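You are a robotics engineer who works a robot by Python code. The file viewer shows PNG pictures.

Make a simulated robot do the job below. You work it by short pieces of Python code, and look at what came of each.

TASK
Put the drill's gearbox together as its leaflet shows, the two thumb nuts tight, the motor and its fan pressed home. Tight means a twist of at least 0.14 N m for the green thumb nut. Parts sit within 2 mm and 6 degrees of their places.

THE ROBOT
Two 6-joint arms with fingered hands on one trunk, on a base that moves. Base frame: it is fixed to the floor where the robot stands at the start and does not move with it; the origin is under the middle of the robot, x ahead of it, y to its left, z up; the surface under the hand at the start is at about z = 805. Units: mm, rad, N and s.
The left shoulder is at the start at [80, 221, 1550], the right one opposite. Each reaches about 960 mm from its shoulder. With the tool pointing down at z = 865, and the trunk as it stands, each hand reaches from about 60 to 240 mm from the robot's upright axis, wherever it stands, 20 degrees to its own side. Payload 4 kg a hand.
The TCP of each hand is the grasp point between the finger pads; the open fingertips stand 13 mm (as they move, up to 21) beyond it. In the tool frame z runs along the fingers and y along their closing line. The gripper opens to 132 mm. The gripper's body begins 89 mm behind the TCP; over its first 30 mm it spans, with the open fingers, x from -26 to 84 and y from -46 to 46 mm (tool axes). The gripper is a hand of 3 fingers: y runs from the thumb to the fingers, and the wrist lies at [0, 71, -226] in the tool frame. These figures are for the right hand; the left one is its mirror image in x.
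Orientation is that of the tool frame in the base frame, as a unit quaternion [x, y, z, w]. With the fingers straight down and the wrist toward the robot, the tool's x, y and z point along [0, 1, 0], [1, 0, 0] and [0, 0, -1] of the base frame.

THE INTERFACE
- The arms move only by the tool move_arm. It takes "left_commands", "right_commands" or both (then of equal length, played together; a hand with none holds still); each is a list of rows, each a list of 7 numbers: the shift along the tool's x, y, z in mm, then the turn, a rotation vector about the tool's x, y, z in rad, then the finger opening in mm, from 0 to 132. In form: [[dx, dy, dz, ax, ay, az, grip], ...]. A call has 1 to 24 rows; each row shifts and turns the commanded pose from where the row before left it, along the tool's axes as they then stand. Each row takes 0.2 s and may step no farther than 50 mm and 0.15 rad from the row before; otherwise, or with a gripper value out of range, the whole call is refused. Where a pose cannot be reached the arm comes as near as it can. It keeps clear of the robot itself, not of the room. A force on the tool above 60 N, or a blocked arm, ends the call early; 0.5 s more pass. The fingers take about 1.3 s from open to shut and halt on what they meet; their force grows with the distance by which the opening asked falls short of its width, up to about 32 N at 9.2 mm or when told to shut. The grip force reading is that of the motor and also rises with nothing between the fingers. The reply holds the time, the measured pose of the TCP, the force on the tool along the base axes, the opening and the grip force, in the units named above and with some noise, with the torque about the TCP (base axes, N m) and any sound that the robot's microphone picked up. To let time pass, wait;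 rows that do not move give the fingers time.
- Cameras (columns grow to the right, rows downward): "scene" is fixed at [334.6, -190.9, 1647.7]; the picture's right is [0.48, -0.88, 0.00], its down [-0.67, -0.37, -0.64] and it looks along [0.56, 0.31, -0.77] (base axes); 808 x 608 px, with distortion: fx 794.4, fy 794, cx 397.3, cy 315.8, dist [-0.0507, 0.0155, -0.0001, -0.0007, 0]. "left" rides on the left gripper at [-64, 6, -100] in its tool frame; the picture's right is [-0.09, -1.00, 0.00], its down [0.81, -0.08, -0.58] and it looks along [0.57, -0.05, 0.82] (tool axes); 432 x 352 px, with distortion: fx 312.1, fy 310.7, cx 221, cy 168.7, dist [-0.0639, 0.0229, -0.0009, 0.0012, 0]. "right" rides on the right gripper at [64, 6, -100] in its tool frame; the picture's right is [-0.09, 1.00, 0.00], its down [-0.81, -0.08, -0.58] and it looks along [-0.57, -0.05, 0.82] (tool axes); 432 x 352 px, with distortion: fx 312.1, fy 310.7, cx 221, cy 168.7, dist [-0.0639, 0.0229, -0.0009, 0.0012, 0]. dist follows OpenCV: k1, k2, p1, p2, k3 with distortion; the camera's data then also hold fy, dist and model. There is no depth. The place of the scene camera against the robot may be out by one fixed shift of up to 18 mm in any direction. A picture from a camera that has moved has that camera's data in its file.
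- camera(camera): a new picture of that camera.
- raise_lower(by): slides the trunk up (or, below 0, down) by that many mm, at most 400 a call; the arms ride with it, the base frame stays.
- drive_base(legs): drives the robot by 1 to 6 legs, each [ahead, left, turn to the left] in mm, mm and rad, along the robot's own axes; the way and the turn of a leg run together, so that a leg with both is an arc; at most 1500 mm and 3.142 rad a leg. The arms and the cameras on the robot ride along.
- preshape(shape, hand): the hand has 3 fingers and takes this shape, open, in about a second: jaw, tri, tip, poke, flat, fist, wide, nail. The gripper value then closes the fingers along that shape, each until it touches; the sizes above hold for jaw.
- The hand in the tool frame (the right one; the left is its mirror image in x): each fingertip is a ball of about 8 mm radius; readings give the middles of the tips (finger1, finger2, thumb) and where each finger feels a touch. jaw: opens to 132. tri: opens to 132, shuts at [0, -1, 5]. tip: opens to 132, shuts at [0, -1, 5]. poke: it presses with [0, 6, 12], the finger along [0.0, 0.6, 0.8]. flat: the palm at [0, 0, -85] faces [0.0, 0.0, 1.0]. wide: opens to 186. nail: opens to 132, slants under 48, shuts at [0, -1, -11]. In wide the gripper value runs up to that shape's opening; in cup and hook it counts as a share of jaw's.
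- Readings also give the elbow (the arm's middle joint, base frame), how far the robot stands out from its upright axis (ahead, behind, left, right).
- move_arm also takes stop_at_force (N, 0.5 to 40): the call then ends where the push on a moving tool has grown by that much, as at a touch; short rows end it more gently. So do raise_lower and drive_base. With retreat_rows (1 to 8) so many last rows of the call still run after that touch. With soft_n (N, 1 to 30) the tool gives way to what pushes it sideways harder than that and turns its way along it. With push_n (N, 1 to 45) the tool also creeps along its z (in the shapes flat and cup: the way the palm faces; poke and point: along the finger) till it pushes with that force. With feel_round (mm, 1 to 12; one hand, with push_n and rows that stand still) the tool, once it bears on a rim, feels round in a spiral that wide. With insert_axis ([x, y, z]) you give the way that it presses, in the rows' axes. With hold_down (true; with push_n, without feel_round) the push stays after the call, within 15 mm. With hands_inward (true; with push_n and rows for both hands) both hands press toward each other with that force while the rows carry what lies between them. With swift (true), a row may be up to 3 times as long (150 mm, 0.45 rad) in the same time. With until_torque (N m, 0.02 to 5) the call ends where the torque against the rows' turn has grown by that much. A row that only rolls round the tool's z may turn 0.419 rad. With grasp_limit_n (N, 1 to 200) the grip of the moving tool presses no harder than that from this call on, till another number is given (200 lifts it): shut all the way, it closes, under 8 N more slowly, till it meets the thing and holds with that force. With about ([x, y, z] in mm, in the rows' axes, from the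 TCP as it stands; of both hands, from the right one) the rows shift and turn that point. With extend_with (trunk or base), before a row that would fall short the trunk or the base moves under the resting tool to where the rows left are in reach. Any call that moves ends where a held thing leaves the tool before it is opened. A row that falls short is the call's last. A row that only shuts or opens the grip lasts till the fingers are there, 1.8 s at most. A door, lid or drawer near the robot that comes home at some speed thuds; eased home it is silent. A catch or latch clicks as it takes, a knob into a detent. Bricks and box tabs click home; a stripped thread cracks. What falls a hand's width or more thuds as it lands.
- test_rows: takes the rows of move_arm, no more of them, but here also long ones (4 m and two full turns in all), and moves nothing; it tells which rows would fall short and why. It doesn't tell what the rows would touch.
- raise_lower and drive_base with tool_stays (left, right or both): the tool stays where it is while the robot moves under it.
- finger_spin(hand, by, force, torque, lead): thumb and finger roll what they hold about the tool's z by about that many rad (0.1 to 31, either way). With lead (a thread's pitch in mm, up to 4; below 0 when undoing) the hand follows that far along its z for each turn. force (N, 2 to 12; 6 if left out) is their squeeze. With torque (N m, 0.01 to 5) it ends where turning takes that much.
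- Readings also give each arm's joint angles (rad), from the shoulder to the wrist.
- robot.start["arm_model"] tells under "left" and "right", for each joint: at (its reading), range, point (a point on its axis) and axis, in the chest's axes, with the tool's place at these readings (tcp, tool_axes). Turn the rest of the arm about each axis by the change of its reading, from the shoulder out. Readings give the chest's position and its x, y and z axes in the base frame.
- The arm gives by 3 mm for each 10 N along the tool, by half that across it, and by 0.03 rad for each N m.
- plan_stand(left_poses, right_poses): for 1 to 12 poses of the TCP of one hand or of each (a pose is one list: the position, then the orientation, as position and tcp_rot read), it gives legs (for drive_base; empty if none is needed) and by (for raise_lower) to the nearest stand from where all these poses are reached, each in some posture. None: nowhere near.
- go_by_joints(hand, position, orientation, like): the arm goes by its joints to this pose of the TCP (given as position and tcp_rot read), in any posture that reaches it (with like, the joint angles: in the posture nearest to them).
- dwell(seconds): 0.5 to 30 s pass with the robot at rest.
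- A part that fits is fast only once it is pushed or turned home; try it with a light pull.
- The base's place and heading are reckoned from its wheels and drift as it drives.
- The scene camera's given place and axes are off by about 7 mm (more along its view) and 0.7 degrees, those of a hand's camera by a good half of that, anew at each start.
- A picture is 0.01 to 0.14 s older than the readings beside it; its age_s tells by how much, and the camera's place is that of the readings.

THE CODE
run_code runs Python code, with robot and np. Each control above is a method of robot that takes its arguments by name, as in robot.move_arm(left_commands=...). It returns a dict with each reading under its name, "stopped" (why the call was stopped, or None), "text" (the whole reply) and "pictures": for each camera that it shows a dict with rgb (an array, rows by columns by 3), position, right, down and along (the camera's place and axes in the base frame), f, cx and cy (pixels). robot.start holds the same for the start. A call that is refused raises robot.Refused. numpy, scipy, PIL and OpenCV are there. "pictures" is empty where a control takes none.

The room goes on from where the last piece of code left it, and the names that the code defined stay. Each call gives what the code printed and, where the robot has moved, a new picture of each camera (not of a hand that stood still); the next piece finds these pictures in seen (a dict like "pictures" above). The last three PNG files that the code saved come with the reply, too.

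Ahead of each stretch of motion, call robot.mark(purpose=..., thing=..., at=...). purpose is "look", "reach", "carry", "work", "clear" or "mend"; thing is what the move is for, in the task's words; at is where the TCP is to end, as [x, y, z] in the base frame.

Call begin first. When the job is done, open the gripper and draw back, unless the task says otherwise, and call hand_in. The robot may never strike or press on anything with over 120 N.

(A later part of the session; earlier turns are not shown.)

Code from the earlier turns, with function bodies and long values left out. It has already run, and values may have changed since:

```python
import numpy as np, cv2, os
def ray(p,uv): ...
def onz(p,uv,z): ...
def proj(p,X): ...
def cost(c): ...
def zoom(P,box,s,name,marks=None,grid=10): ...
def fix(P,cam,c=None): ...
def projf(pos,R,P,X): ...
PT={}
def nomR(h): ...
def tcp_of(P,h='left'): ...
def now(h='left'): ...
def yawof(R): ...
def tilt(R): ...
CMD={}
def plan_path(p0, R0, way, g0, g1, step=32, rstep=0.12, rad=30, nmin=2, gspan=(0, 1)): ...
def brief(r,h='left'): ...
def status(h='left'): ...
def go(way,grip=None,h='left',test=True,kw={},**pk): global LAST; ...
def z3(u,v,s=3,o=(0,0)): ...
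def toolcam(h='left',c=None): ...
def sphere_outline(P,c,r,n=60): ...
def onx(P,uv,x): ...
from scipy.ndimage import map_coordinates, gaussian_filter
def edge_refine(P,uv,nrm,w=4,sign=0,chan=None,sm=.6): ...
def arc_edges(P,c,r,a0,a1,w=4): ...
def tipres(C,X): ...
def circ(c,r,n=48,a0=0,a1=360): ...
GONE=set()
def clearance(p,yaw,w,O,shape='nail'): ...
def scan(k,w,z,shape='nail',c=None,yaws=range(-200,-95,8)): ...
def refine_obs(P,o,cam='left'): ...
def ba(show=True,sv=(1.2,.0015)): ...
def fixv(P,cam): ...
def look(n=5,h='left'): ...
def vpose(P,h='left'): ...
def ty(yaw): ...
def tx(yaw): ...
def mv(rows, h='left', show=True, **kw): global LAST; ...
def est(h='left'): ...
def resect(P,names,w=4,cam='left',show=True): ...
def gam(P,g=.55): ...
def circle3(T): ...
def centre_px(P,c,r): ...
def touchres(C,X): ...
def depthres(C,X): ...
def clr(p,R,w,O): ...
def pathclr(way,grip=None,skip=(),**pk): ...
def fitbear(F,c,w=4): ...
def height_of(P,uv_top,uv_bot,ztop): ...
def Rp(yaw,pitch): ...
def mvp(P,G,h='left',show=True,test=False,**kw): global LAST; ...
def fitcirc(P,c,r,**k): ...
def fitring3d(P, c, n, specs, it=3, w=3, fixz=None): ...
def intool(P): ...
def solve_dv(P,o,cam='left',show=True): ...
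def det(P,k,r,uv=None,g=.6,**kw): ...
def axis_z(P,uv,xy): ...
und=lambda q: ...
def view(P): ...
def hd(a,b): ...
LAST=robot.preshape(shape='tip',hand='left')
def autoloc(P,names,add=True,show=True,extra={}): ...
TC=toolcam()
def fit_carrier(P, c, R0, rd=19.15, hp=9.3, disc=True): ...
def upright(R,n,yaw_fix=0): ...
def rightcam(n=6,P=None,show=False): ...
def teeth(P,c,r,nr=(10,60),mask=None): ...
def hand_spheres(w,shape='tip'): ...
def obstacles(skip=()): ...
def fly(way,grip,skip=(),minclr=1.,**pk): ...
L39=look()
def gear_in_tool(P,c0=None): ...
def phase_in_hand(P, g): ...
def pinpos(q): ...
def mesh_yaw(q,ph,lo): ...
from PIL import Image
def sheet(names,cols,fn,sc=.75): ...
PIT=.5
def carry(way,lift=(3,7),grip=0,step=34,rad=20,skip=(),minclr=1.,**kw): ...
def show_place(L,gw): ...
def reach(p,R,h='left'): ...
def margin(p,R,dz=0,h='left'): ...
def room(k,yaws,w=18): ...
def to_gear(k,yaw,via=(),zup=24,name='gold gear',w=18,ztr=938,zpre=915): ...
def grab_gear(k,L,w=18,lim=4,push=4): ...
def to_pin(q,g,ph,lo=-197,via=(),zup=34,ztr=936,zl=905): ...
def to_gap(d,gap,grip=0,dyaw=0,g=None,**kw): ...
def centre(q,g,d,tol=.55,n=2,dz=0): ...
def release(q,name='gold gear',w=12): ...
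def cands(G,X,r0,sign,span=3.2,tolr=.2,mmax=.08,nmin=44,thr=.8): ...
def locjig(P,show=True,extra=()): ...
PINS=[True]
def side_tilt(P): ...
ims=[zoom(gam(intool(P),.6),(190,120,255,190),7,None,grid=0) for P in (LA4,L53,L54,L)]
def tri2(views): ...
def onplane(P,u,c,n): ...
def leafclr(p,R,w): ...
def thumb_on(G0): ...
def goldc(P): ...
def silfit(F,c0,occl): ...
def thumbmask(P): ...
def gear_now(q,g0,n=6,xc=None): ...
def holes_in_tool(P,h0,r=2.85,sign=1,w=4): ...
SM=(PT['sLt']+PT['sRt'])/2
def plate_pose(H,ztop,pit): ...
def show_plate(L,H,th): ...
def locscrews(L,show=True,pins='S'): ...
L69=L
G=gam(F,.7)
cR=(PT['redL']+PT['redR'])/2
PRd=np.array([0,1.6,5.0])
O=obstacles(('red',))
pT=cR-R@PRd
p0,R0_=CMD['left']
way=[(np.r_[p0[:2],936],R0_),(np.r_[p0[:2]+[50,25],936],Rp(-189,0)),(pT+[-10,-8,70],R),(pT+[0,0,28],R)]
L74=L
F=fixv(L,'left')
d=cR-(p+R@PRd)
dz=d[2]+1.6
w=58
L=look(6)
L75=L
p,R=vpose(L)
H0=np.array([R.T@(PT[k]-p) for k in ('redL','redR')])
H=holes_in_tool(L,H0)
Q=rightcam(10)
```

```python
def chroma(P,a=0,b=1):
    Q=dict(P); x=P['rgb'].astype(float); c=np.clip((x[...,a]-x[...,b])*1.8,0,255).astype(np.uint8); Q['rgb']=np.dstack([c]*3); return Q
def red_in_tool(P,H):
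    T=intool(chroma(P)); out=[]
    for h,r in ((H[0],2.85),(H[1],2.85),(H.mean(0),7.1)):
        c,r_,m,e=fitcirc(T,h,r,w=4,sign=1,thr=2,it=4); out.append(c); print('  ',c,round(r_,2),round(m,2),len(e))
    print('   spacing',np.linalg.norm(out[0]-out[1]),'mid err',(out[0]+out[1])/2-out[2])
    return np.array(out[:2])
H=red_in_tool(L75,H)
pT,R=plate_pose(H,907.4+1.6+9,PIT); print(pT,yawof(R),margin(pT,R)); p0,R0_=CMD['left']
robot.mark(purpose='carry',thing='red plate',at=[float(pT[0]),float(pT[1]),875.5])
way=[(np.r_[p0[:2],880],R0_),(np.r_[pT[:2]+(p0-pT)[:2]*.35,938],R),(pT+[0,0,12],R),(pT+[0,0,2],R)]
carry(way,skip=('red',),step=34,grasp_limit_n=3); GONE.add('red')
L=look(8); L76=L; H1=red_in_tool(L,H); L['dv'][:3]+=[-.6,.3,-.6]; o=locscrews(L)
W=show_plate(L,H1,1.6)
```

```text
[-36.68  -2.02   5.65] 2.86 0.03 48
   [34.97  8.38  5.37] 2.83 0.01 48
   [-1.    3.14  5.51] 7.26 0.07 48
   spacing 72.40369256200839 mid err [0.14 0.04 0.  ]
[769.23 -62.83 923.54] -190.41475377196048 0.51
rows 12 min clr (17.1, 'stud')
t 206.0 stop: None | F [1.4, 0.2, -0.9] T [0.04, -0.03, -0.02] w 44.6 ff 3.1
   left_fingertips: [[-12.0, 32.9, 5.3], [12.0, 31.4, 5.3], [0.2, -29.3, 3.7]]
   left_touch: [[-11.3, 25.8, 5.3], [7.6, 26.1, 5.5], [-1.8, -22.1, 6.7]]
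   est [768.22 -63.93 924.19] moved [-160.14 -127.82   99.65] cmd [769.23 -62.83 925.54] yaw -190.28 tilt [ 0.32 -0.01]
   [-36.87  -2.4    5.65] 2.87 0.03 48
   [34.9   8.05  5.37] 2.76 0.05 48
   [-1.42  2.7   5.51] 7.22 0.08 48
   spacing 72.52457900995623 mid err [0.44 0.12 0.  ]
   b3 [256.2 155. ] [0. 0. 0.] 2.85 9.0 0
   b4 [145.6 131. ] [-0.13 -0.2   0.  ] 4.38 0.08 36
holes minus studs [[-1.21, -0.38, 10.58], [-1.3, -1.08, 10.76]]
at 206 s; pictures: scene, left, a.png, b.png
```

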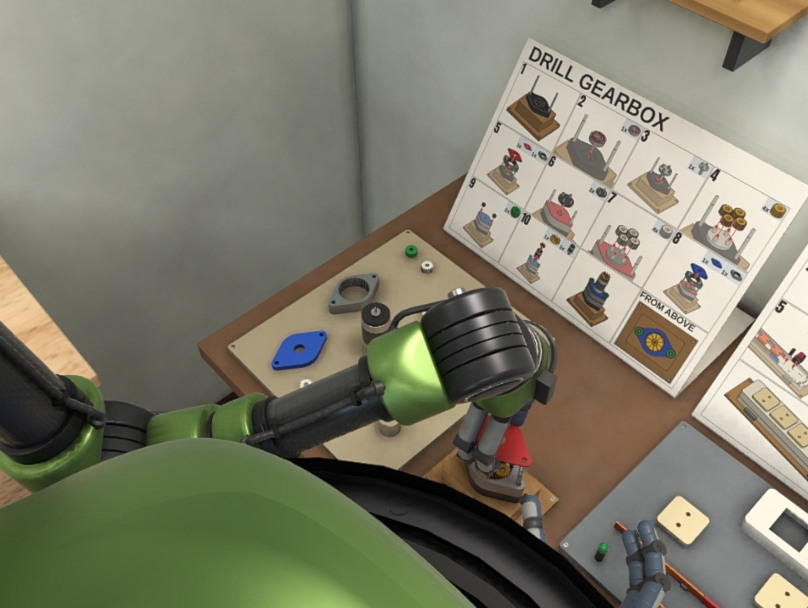

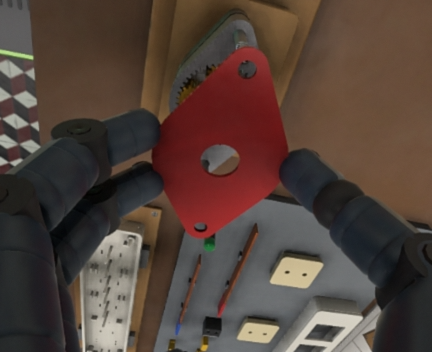

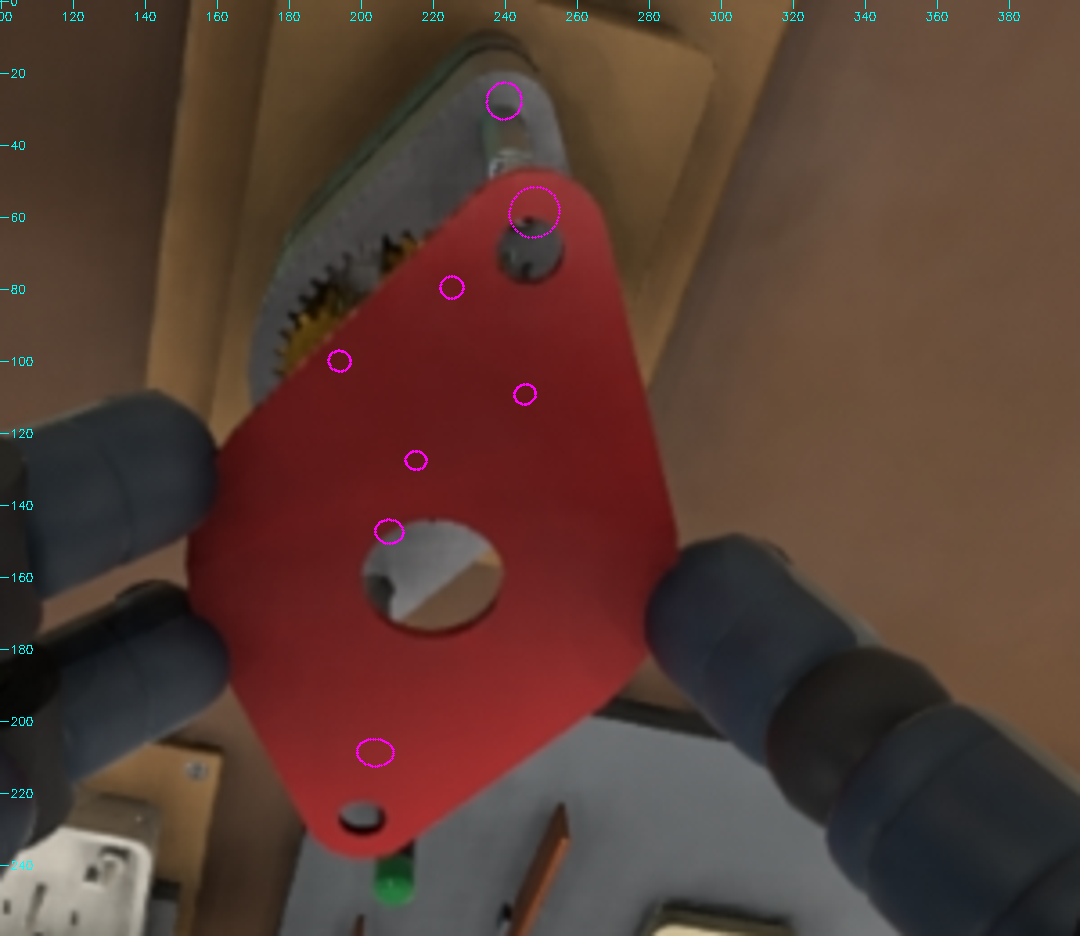

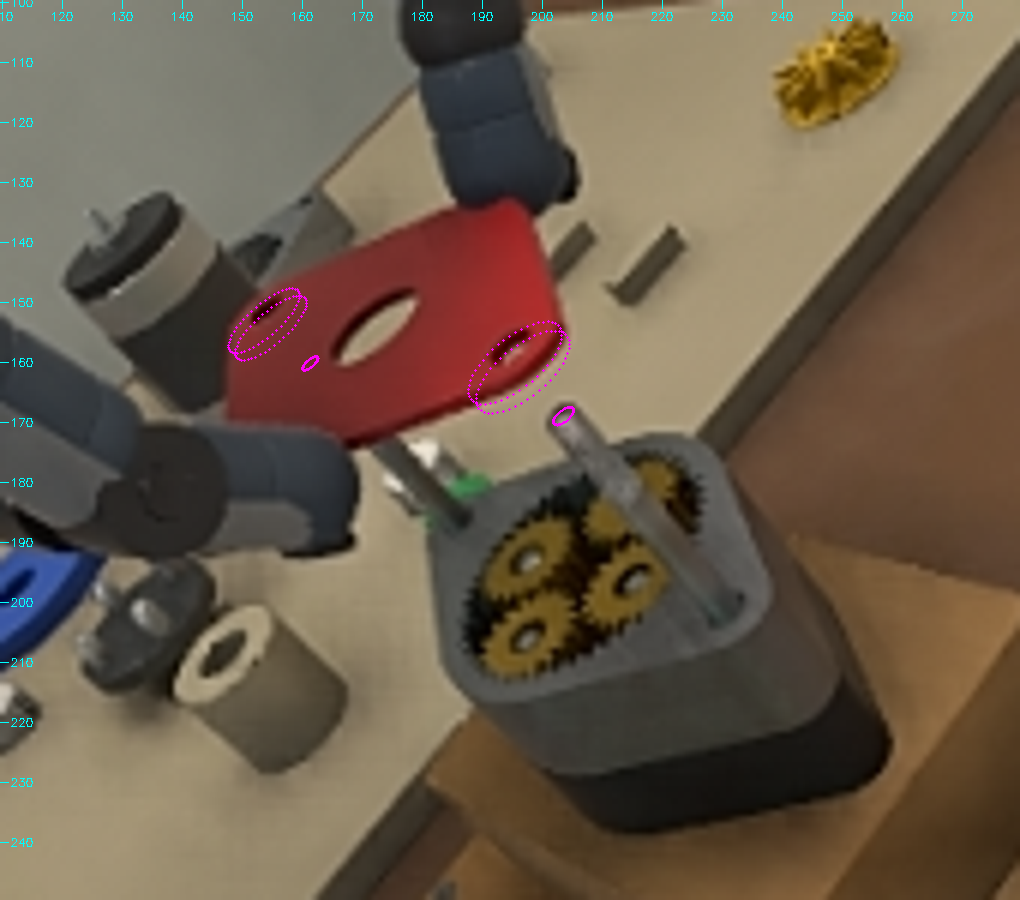

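```python
def match_view(Lref,L,patches,show=True,hw=11):
    Fr=fixv(Lref,'left'); gr=cv2.GaussianBlur(cv2.cvtColor(Lref['rgb'],cv2.COLOR_RGB2GRAY).astype(np.float32),(0,0),.7); gc=cv2.GaussianBlur(cv2.cvtColor(L['rgb'],cv2.COLOR_RGB2GRAY).astype(np.float32),(0,0),.7)
    for it in range(2):
        F=fixv(L,'left'); o={}
        for i,(u,v,z) in enumerate(patches):
            X=onz(Fr,np.array([[u,v]],float),z)[0]; uc=proj(F,X); u0,v0=np.round(uc).astype(int)
            if not(hw+2<u0<430-hw and hw+2<v0<350-hw): continue
            uu,vv=np.meshgrid(np.arange(u0-hw,u0+hw+1),np.arange(v0-hw,v0+hw+1)); ur=proj(Fr,onz(F,np.c_[uu.ravel(),vv.ravel()].astype(float),z))
            T=map_coordinates(gr,[ur[:,1],ur[:,0]],order=1,mode='nearest').reshape(uu.shape).astype(np.float32); Wm=np.float32([[1,0,u0-hw],[0,1,v0-hw]])
            try: cc,Wm=cv2.findTransformECC(T,gc,Wm,cv2.MOTION_TRANSLATION,(3,80,1e-5),None,1)
            except Exception: continue
            s=np.array([Wm[0,2]-(u0-hw),Wm[1,2]-(v0-hw)])
            if show and it==0: print('  patch',i,round(cc,3),np.round(s,2))
            if cc>.95 and np.abs(s).max()<5: PT['_m%d'%i]=X; o['_m%d'%i]=tuple(uc+s)
        if o: solve_dv(L,o,show=show and it==1)
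    return o
zoom(L69,(0,0,432,352),2.6,'/tmp/a.png',grid=20); zoom(L76,(0,0,432,352),2.6,'/tmp/b.png',grid=20)
```

```text
at 206 s; pictures: a.png, b.png
```

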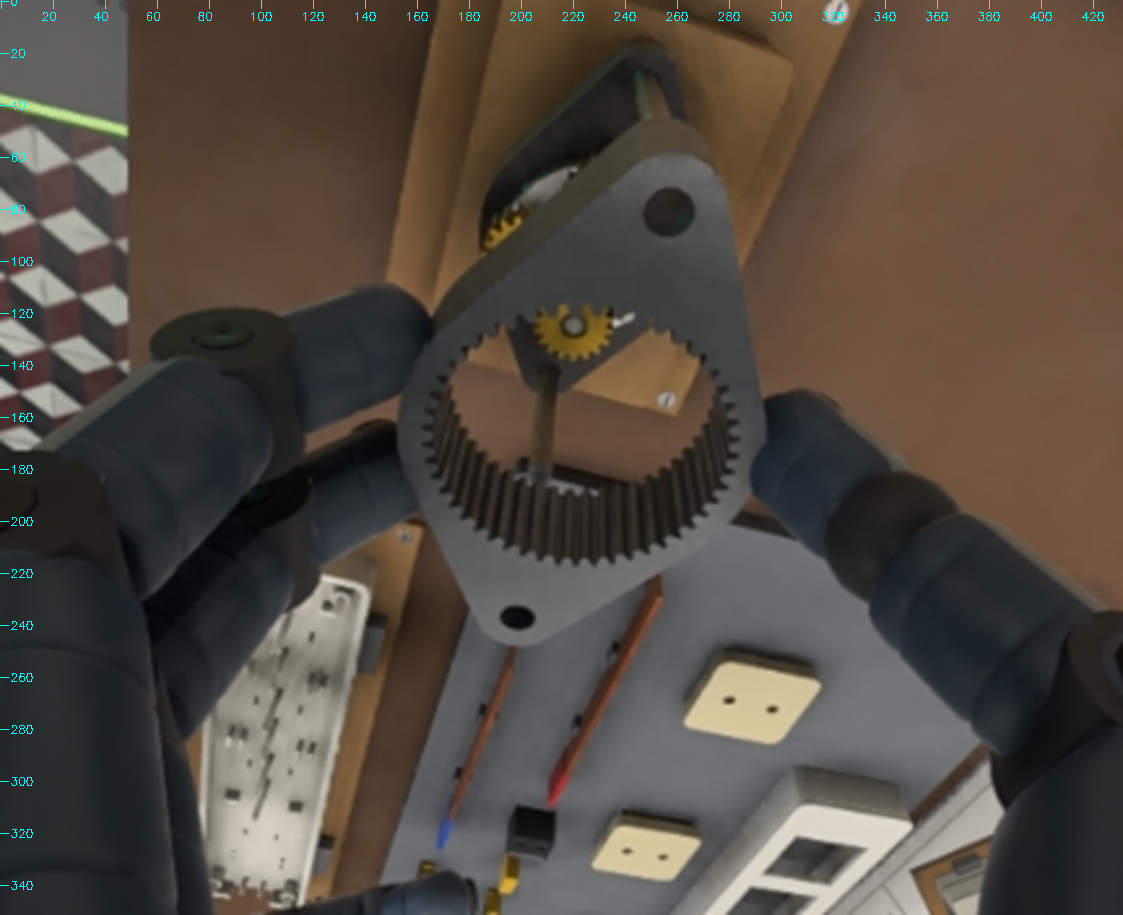

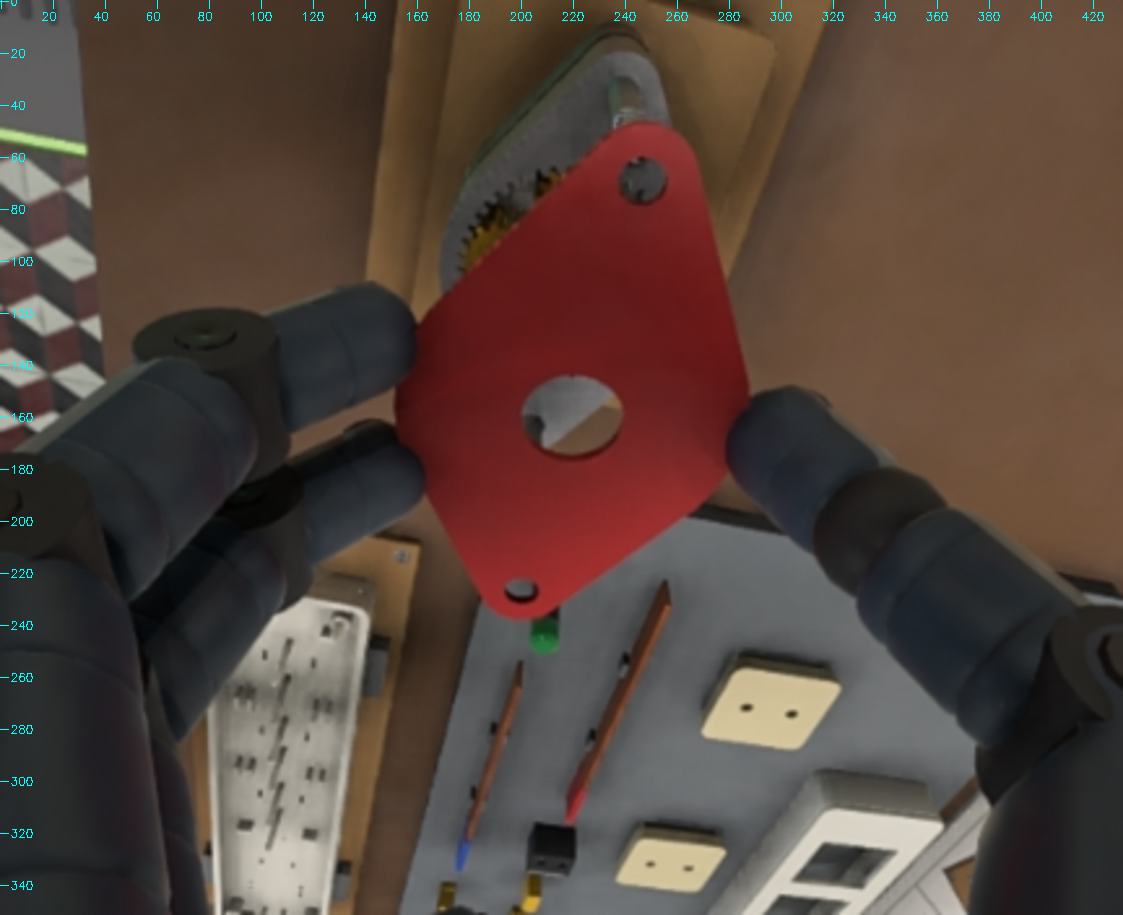

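```python
PATCH=[(300,26,830),(281,268,816),(297,272,816),(248,328,816),(130,233,822),(120,284,822),(185,40,815),(222,277,812)]
L=look(10); L76=L; o=match_view(L69,L,PATCH)
H1=red_in_tool(L,H); p,R=vpose(L); W=p+H1@R.T; print('holes minus studs',np.round(W-np.array([PT['sLt'],PT['sRt']]),2).tolist())
Q=rightcam(12); Qc=chroma(Q); F=fixv(L,'left')
for i,(c,r) in enumerate(((W[0],2.85),(W[1],2.85),(W.mean(0),7.2))):
    cc,r_,m,e=fitcirc(Qc,c+[0.5,0,.3],r,w=2,sign=1,thr=2,it=4); X,err=tri2([(F,proj(F,c)),(Q,proj(Q,cc))]); print(i,round(r_,2),round(m,2),len(e),'tri',X-[PT['sLt'],PT['sRt'],SM][i],round(err,2))
zoom(Q,(140,120,215,180),14,'/tmp/b.png',marks=[proj(Q,circ(W[0],2.85)),proj(Q,circ(W[1],2.85)),proj(Q,circ(W.mean(0),7.2)),proj(Q,circ(PT['sRt'],1.5))],grid=10)
```

```text
patch 0 0.988 [-1.65 -0.09]
  patch 1 0.998 [-0.43 -0.03]
  patch 2 0.999 [-0.33 -0.24]
  patch 3 0.998 [-0.14  0.13]
  patch 4 0.751 [ 0.14 -0.11]
  patch 5 0.962 [ 0.14 -0.38]
  patch 6 0.984 [  1.2  -15.56]
  patch 7 0.991 [-0.39 -0.07]
loc ['_m0', '_m1', '_m2', '_m3', '_m5', '_m7'] dv-prior [ 0.81 -0.07  0.35] [ 0.03  0.02 -0.07] res 0.33 tcp [769.03 -64.   924.54]
   [-36.86  -2.4    5.65] 2.87 0.03 48
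   [34.9   8.05  5.37] 2.75 0.05 48
   [-1.41  2.71  5.51] 7.22 0.09 48
   spacing 72.51145496485395 mid err [0.43 0.12 0.  ]
holes minus studs [[0.24, -0.76, 11.55], [0.07, -1.43, 11.7]]
0 2.14 0.14 32 tri [ 0.09 -0.75 11.25] 0.19
1 2.86 0.09 48 tri [ 0.12 -0.81 12.27] 0.06
2 6.82 0.18 48 tri [ 0.08 -0.98 11.7 ] 0.1
at 206 s; pictures: b.png
```

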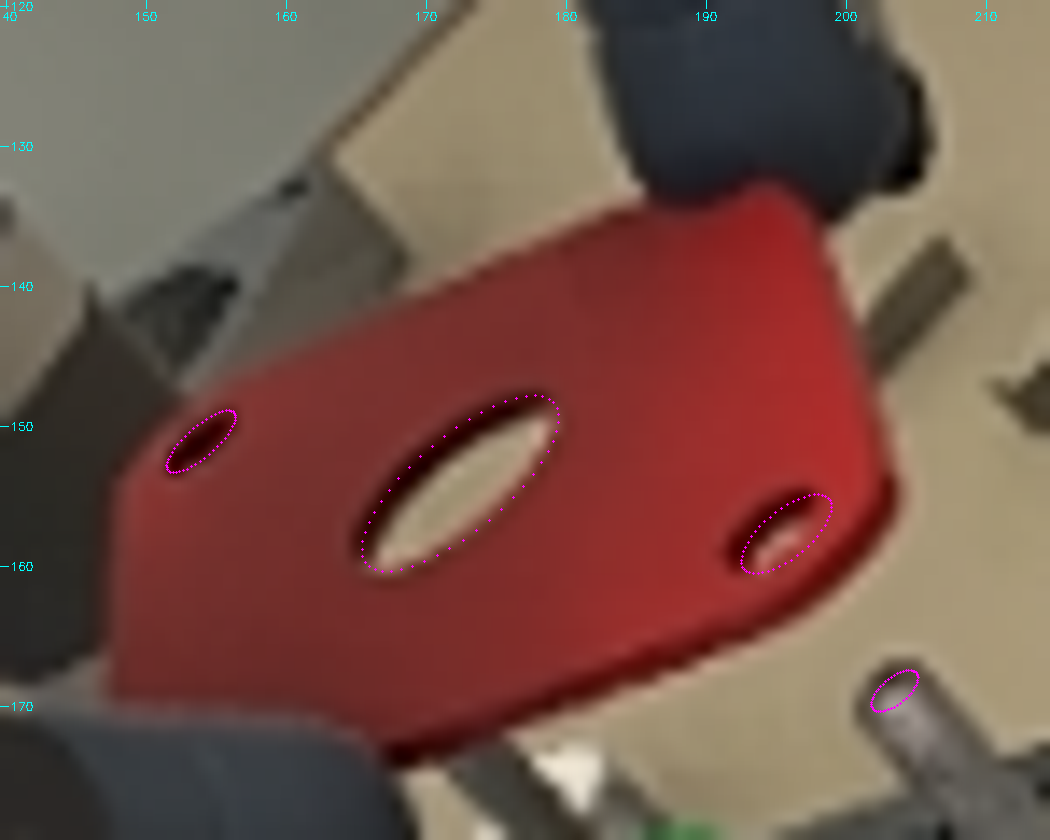

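```python
mv([((-.1,.5,-3.5),0),((0,.3,-3.8),0),((0,0,-1),0)],grasp_limit_n=2.3)
def red_off(n=8):
    L=look(n); o=match_view(L69,L,PATCH,show=False); H1=red_in_tool(L,H); p,R=vpose(L); W=p+H1@R.T; Q=rightcam(10); Qc=chroma(Q); F=fixv(L,'left'); out=[]
    for i,(c,r) in enumerate(((W[0],2.85),(W[1],2.85),(W.mean(0),7.2))):
        cc,r_,m,e=fitcirc(Qc,c,r,w=2,sign=1,thr=2,it=4); X,err=tri2([(F,proj(F,c)),(Q,proj(Q,cc))]); out.append(X-[PT['sLt'],PT['sRt'],SM][i]); print(i,round(r_,2),round(m,2),len(e),'tri',out[-1],round(err,2))
    print('left only',np.round(W-np.array([PT['sLt'],PT['sRt']]),2).tolist(),list(o))
    return L,np.array(out),H1
L,off,H1=red_off(); L77=L
if np.abs(off[:2,:2]).max()<.85:
    d=-off[:2].mean(0)
    mv([((d[0]*.7,d[1]*.7,-2),0),((0,0,-3),0),((0,0,-4),0)],stop_at_force=2.5)
    L=look(4)
W=show_plate(L,H1,1.6)
```

```text
t 207.1 stop: None | F [0.3, -1.8, 0.5] T [-0.04, 0.01, 0.01] w 44.6 ff 1.9
   left_fingertips: [[-12.0, 32.9, 5.3], [12.0, 31.4, 5.3], [0.2, -29.3, 3.7]]
   left_touch: [[-10.9, 27.2, 5.3], [8.6, 25.7, 5.0], [-1.0, -21.6, 6.9]]
   est [769.18 -63.26 914.95] moved [ 0.96  0.67 -9.24] cmd [769.13 -62.03 917.24] yaw -190.12
   [-36.8   -2.21   5.65] 2.92 0.03 48
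   [34.5   8.3   5.37] 2.8 0.05 48
   [-1.33  2.95  5.51] 7.26 0.08 48
   spacing 72.07317240230547 mid err [0.18 0.09 0.  ]
0 2.54 0.17 46 tri [-0.28  0.43  2.26] 0.22
1 2.88 0.11 48 tri [-0.27  0.37  2.96] 0.12
2 6.91 0.2 48 tri [-0.34  0.3   2.55] 0.21
left only [[-0.12, 0.44, 2.67], [-0.19, 0.2, 2.89]] ['_m0', '_m1', '_m2', '_m5', '_m7']
t 208.2 stop: None | F [-0.2, 1.3, -0.9] T [-0.02, 0.02, -0.01] w 44.6 ff 2.8
   left_fingertips: [[-12.0, 32.9, 5.3], [12.0, 31.4, 5.3], [0.2, -29.3, 3.7]]
   left_touch: [[-11.2, 27.1, 5.1], [8.2, 26.2, 5.2], [-1.2, -22.1, 6.5]]
   est [769.15 -62.65 906.97] moved [-0.03  0.61 -7.98] cmd [769.32 -62.31 908.24] yaw -190.22
holes minus studs [[0.08, 0.58, -6.02], [0.08, 0.32, -5.86]]
at 208 s; pictures: scene, left, a.png, b.png
```

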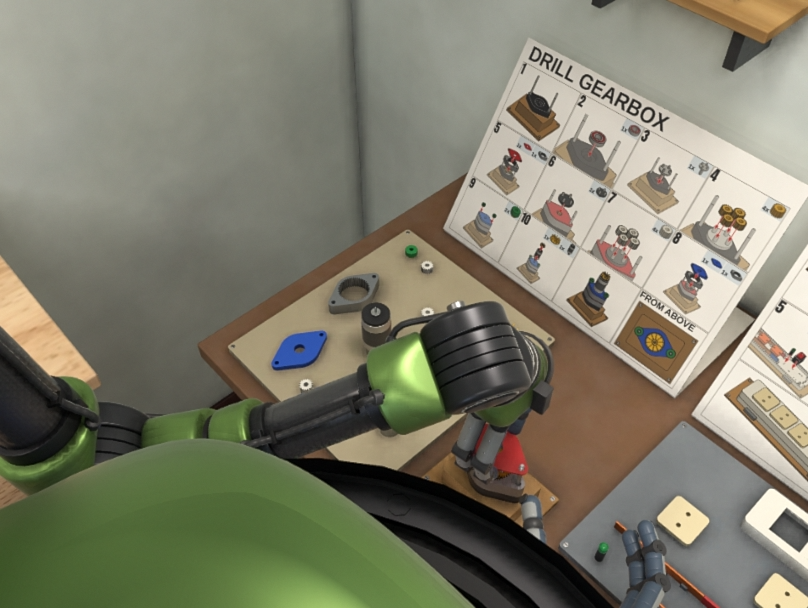

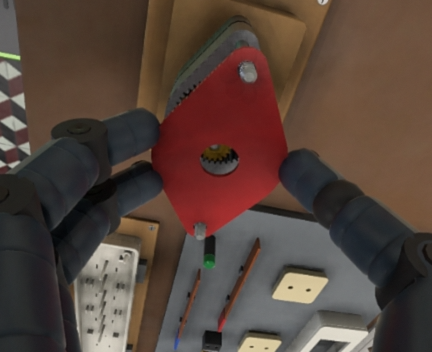

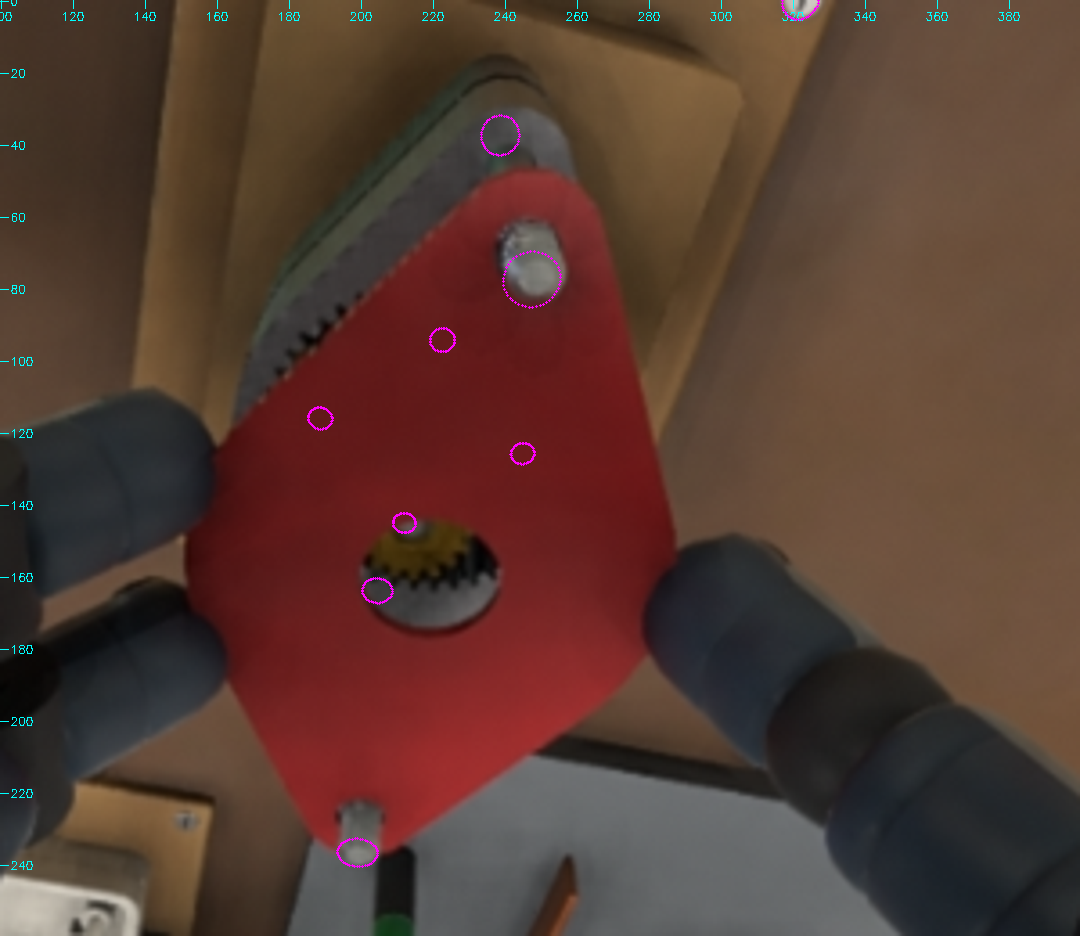

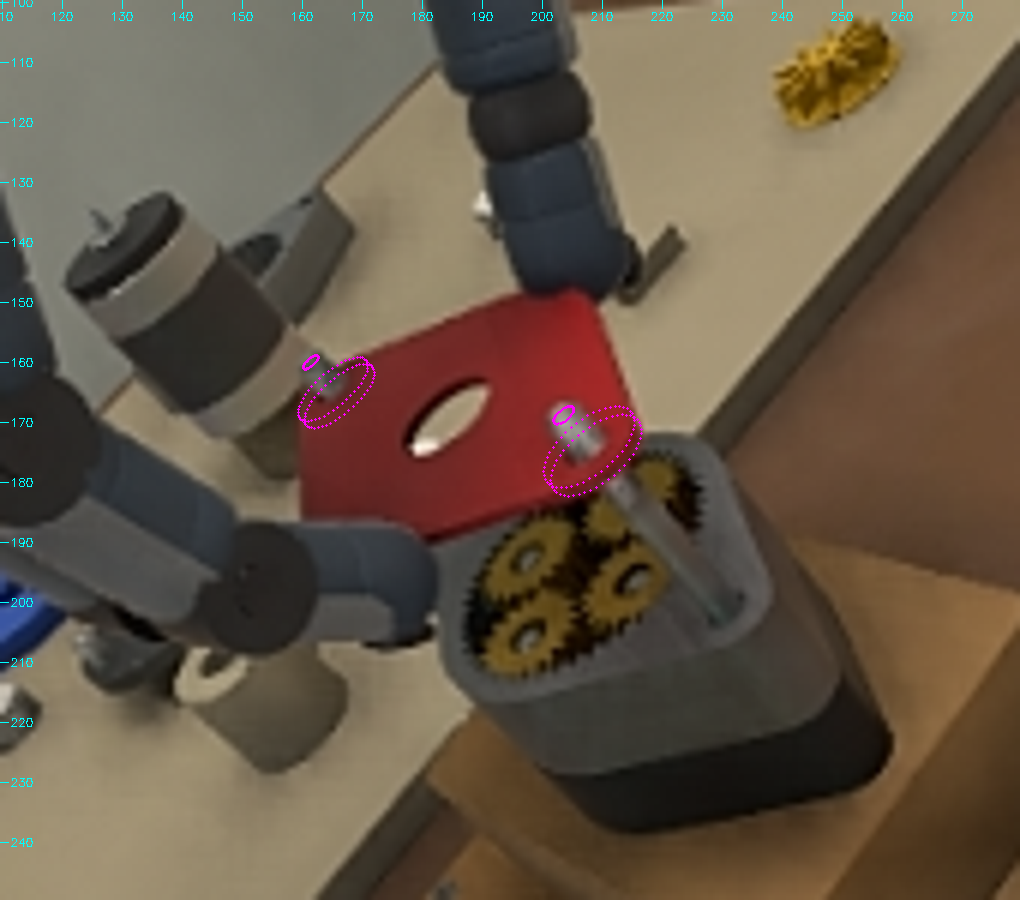

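```python
robot.mark(purpose='work',thing='red plate',at=[769.2,-62.5,875.5])
mv([((0,-.2,-5),0)]+[((0,0,-5),0)]*4+[((0,0,-3),0),((0,0,-2),0),((0,0,-1.5),0)],stop_at_force=3)
robot.mark(purpose='clear',thing='red plate',at=[769.2,-62.5,936.])
mv([((0,0,0),56),((0,0,0),56)],grasp_limit_n=200)
L=look(10); o=locjig(L); L78=L; F=fixv(L,'left')
zoom(F,(130,20,330,260),4.5,'/tmp/a.png',marks=[proj(F,circ(np.r_[SM[:2],870],7.2))]+[proj(F,circ(np.r_[PT[k][:2],870],6.9)) for k in ('sLt','sRt')],grid=20)
Q=rightcam(10); zoom(gam(Q,.7),(170,160,270,250),10,'/tmp/b.png',marks=[proj(Q,circ(np.r_[PT[k][:2],870],6.9)) for k in ('sLt','sRt')]+[proj(Q,circ(np.r_[SM[:2],870],7.2))],grid=10)
```

```text
t 211.0 stop: stopped in row 8 (left hand): the force on the tool changed by as much as was asked; the commanded pose now lies on the row's line, as far along as the tool got | F [-1.1, 0.2, 2.0] T [0.01, 0.05, 0.0] w 40.5 ff 2.7
   left_fingertips: [[-11.4, 30.0, 5.1], [12.0, 29.7, 4.7], [-0.5, -26.0, 3.5]]
   left_touch: [[-10.3, 27.2, 7.6], [10.8, 27.4, 8.0], [0.2, -21.5, 7.1]]
   stopped in row 8 (left hand): the force on the tool changed by as much as was asked; the commanded pose now lies on the row's line, as far along as the tool got
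   est [770.09 -62.3  875.81] moved [  0.94   0.35 -31.16] cmd [770.09 -62.3  875.81] yaw -190.16
t 212.4 stop: None | F [0.5, 0.4, 0.0] T [0.03, -0.02, -0.01] w 55.9 ff 0.0
   left_mean force: [0.07, 0.34, 0.86]
   left_fingertips: [[-12.3, 36.5, 4.9], [12.3, 36.6, 5.7], [0.0, -37.6, 3.1]]
   est [769.11 -62.79 875.44] moved [-0.98 -0.49 -0.37] cmd [770.09 -62.3  875.81] yaw -190.30
loc ['sLt'] dv-prior [-0.01 -0.09  0.04] [-0.  0. -0.] res 0.0 tcp [769.1  -62.88 875.49]
at 212 s; pictures: scene, left, a.png, b.png
```

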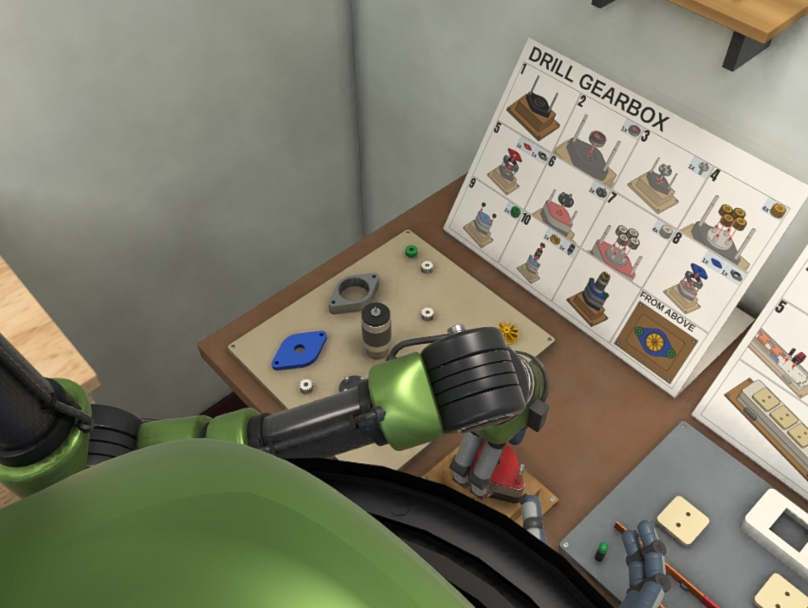

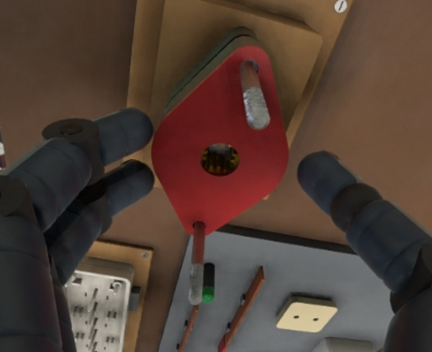

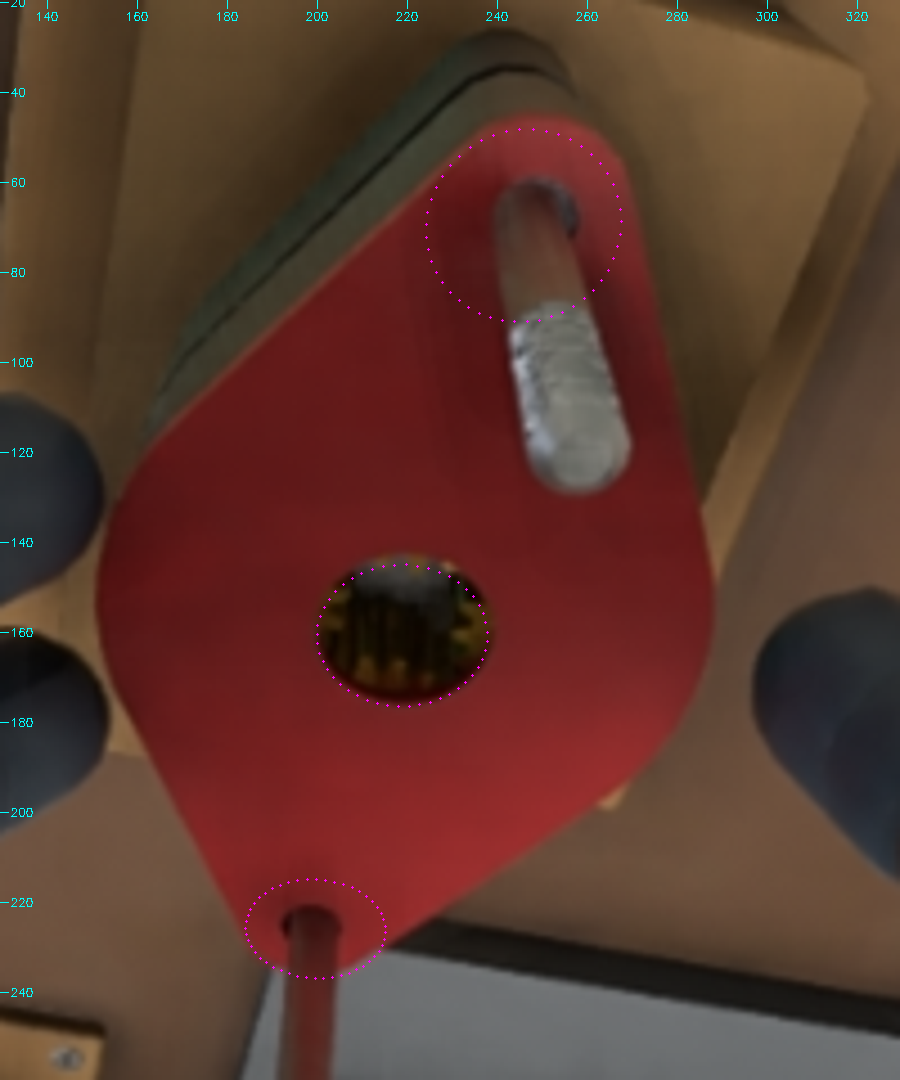

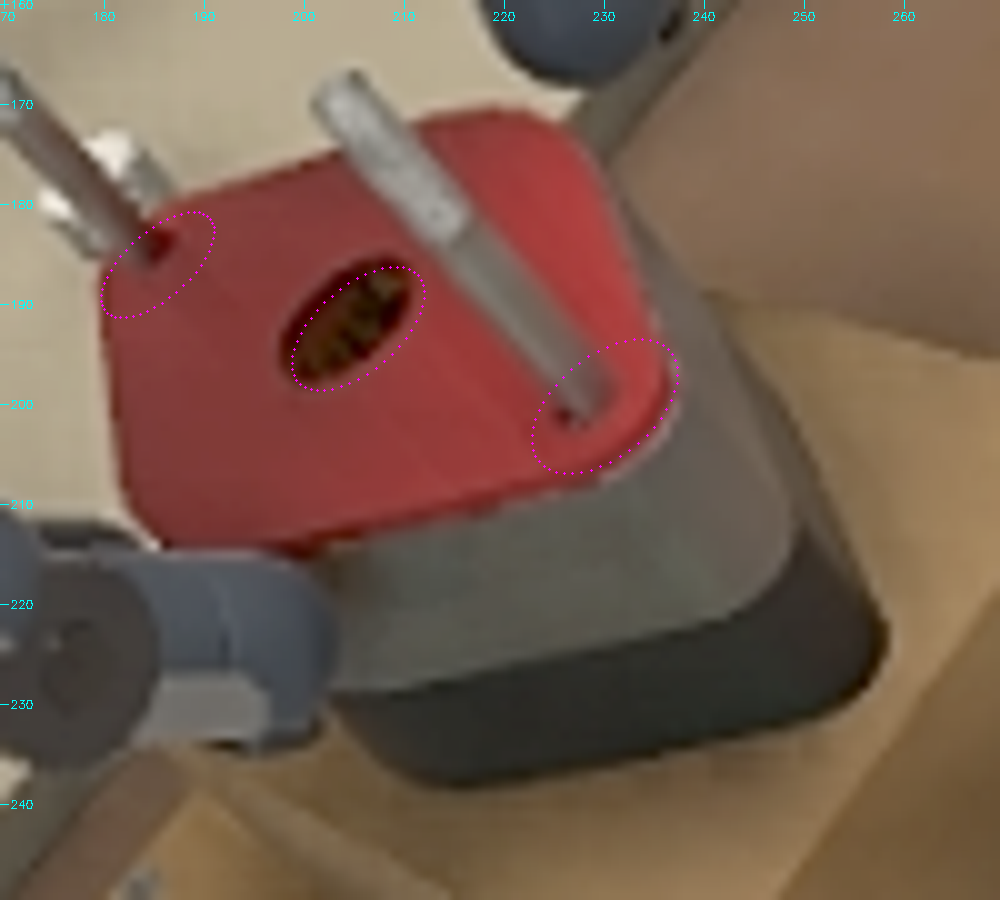

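```python
PD=np.array([0,1.3,4.5]); cD=np.r_[np.mean([PT['dp'+q] for q in 'NESW'],0)[:2],822.85]; print(cD)
O=obstacles(('dark',)); Os=[o for o in obstacles() if o[0]=='stud']
for yaw in list(range(-196,-90,6)):
    R=Rp(yaw,-1.4); pT=cD-R@PD
    out=[yaw,min(clr(pT+[0,0,z],R,44,O) for z in (0,10,20,30,45,60)),margin(pT,R),margin(pT+[0,0,90],R)]
    for y2 in (yaw,yaw-90):
        if -212<y2<-150:
            R2=Rp(y2,-1.4); p2=np.r_[SM[:2],878.5]-R2@PD; out+=['place',y2,min(clr(p2+[0,0,z],R2,44,Os) for z in (0,10,20,30,45))[0]]
    print(*out)
```

```text
[803.14 140.88 822.85]
-196 (4.5, 'motor') -0.05 -0.07 place -196 26.0
-190 (-0.6, 'motor') 0.08 0.05 place -190 23.0
-184 (-4.9, 'motor') 0.22 0.16 place -184 20.0
-178 (-7.9, 'motor') 0.35 0.27 place -178 16.8
-172 (-9.0, 'motor') 0.47 0.37 place -172 13.6
-166 (-7.8, 'motor') 0.59 0.41 place -166 10.3
-160 (-4.7, 'motor') 0.64 0.42 place -160 7.0
-154 (-0.3, 'motor') 0.65 0.41 place -154 3.7
-148 (4.8, 'motor') 0.59 0.36
-142 (4.8, 'cupS') 0.52 0.3
-136 (2.4, 'cupS') 0.46 0.25
-130 (1.0, 'cupS') 0.39 0.19
-124 (0.7, 'cupS') 0.33 0.12
-118 (1.5, 'cupS') 0.27 0.06 place -208 22.7
-112 (3.5, 'cupS') 0.2 0.0 place -202 25.7
-106 (3.4, 'cupS') 0.14 -0.06 place -196 26.0
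-100 (1.5, 'cupS') 0.08 -0.12 place -190 23.0
-94 (0.7, 'cupS') 0.02 -0.18 place -184 20.0
at 212 s; pictures: none, as the robot has not moved
```

```python
def tool_on_x(u,x):
    d=ray(TC,np.array([u],float))[0]; return TC['position']+d*(x-TC['position'][0])/d[0]
zoom(gam(L75,.6),(0,80,216,300),5,'/tmp/a.png',grid=20)
F=fixv(L39,'left'); zoom(gam(F,.7),(100,220,200,330),9,'/tmp/b.png',marks=[proj(F,circ(np.r_[PT['silver'][:2],837],14)),proj(F,circ(np.r_[PT['silver'][:2],809.5],14))],grid=10)
p,R=vpose(L78); d=R.T@ray(Q,np.array([[177.5,226.5]]))[0]; o_=R.T@(Q['position']-p)
for x in (20,21,22): print('DIP from right cam',o_+d*(x-o_[0])/d[0],'left cam',tool_on_x((71,128),-x),tool_on_x((79,128),-x))
```

```text
DIP from right cam [ 20.    49.39 -12.24] left cam [-20.    48.77 -12.17] [-20.    46.54 -11.77]
DIP from right cam [ 21.    49.68 -12.91] left cam [-21.    47.9  -13.93] [-21.    45.71 -13.53]
DIP from right cam [ 22.    49.96 -13.57] left cam [-22.    47.03 -15.68] [-22.    44.89 -15.3 ]
at 212 s; pictures: a.png, b.png
```

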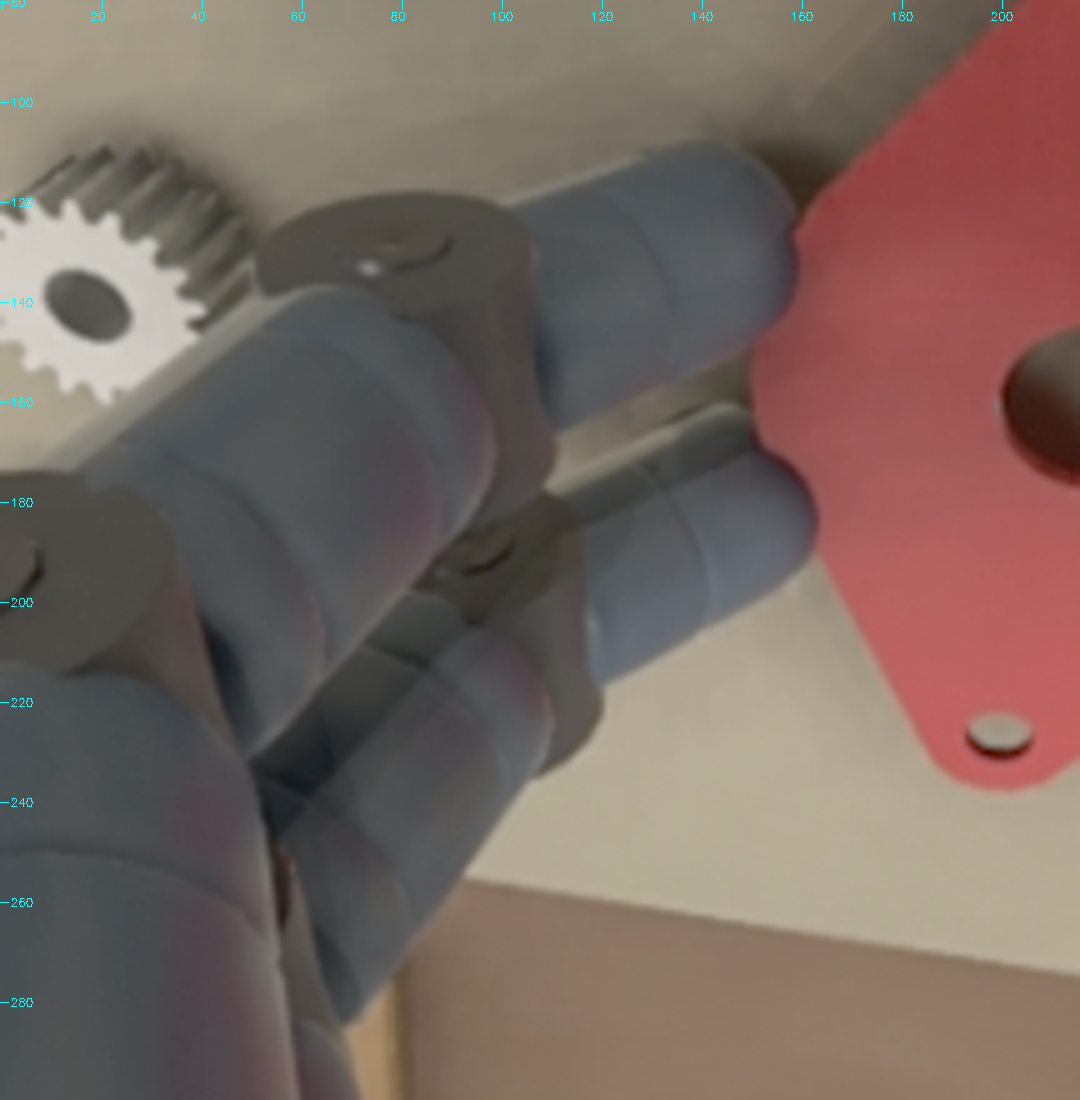

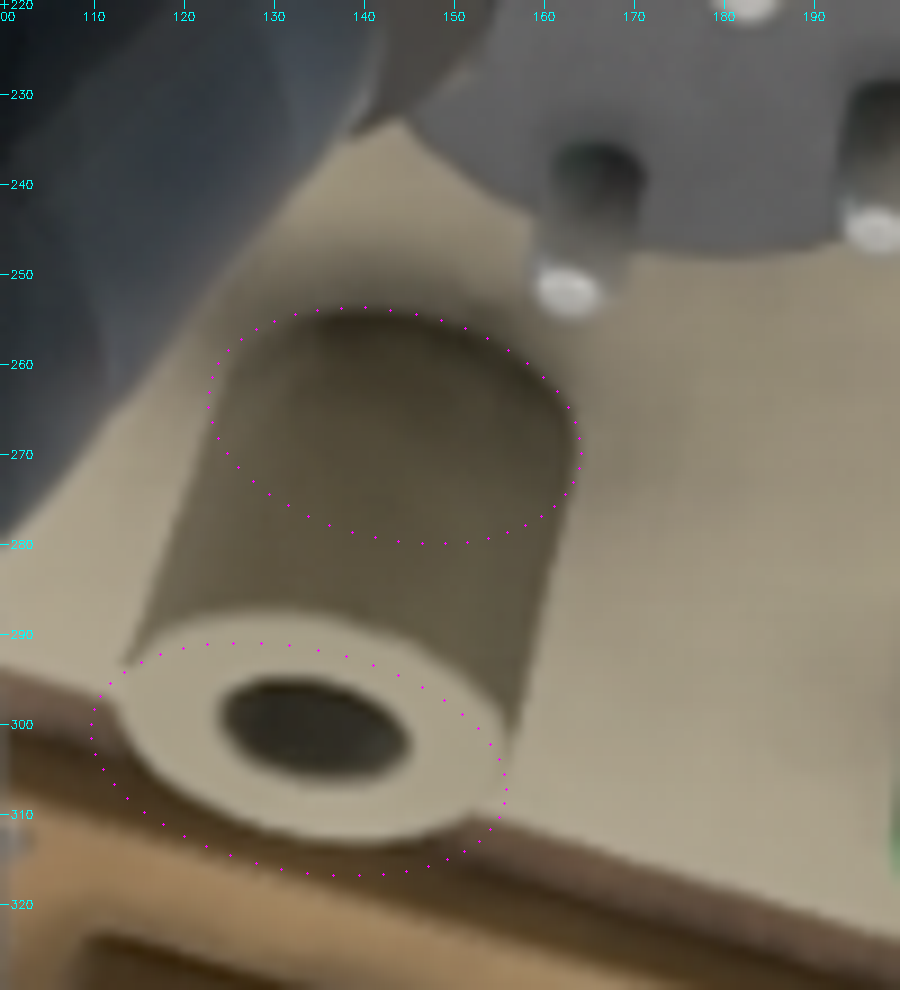

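```python
print([np.round(tool_on_x(u,-20),1) for u in ((51,133),(107,132),(79,118),(79,129))])
F=fixv(L39,'left'); G=gam(F,.7)
for z in (833,834,835,836):
    c,r,m,e=fitcirc(G,np.r_[PT['silver'][:2],z],6.2,w=3,sign=1,thr=1.5,it=3); print(z,c,round(r,2),round(m,2),len(e))
Q=rightcam(8)
print(tri2([(F,(134.5,300.7)),(Q,(146.6,209))]))
for n in ('L37','L38','L75'): print(n,globals()[n]['tips'].tolist())
ims=[zoom(gam(intool(globals()[n]),.6),(30,100,190,180),6,None,grid=10) for n in ('L37','L38')]
Image.fromarray(np.vstack(ims)).save('/tmp/a.png')
zoom(gam(Q,.7),(115,185,180,235),14,'/tmp/b.png',marks=[proj(Q,circ(np.r_[PT['silver'][:2],834.7],13.6)),proj(Q,circ(cD+[0,0,2.15],19.3)),proj(Q,circ(cD-[0,0,2.15],19.3))],grid=10)
```

```text
[array([-20.,  53., -16.]), array([-20. ,  37.9, -12.8]), array([-20. ,  48.9,  -5.4]), array([-20. ,  46.3, -12.4])]
833 [781.77  76.88 833.  ] 6.38 0.08 48
834 [782.1   78.59 834.  ] 6.31 0.1 48
835 [782.42  80.28 835.  ] 6.25 0.09 48
836 [782.75  82.   836.  ] 6.19 0.08 48
Traceback (most recent call last):
  File "code144", line 6, in <module>
    Q=rightcam(8)
  File "code69", line 4, in rightcam
    a,b=g(R2),g(P); sh=[]
        ~^^^^
  File "code69", line 3, in <lambda>
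    P=P or grab('right',n); g=lambda Q:cv2.GaussianBlur(cv2.cvtColor(Q['rgb'],cv2.COLOR_RGB2GRAY).astype(np.float32),(0,0),.8)
                                                                     ~^^^^^^^
IndexError: only integers, slices (`:`), ellipsis (`...`), numpy.newaxis (`None`) and integer or boolean arrays are valid indices
at 212 s; pictures: none, as the robot has not moved
```

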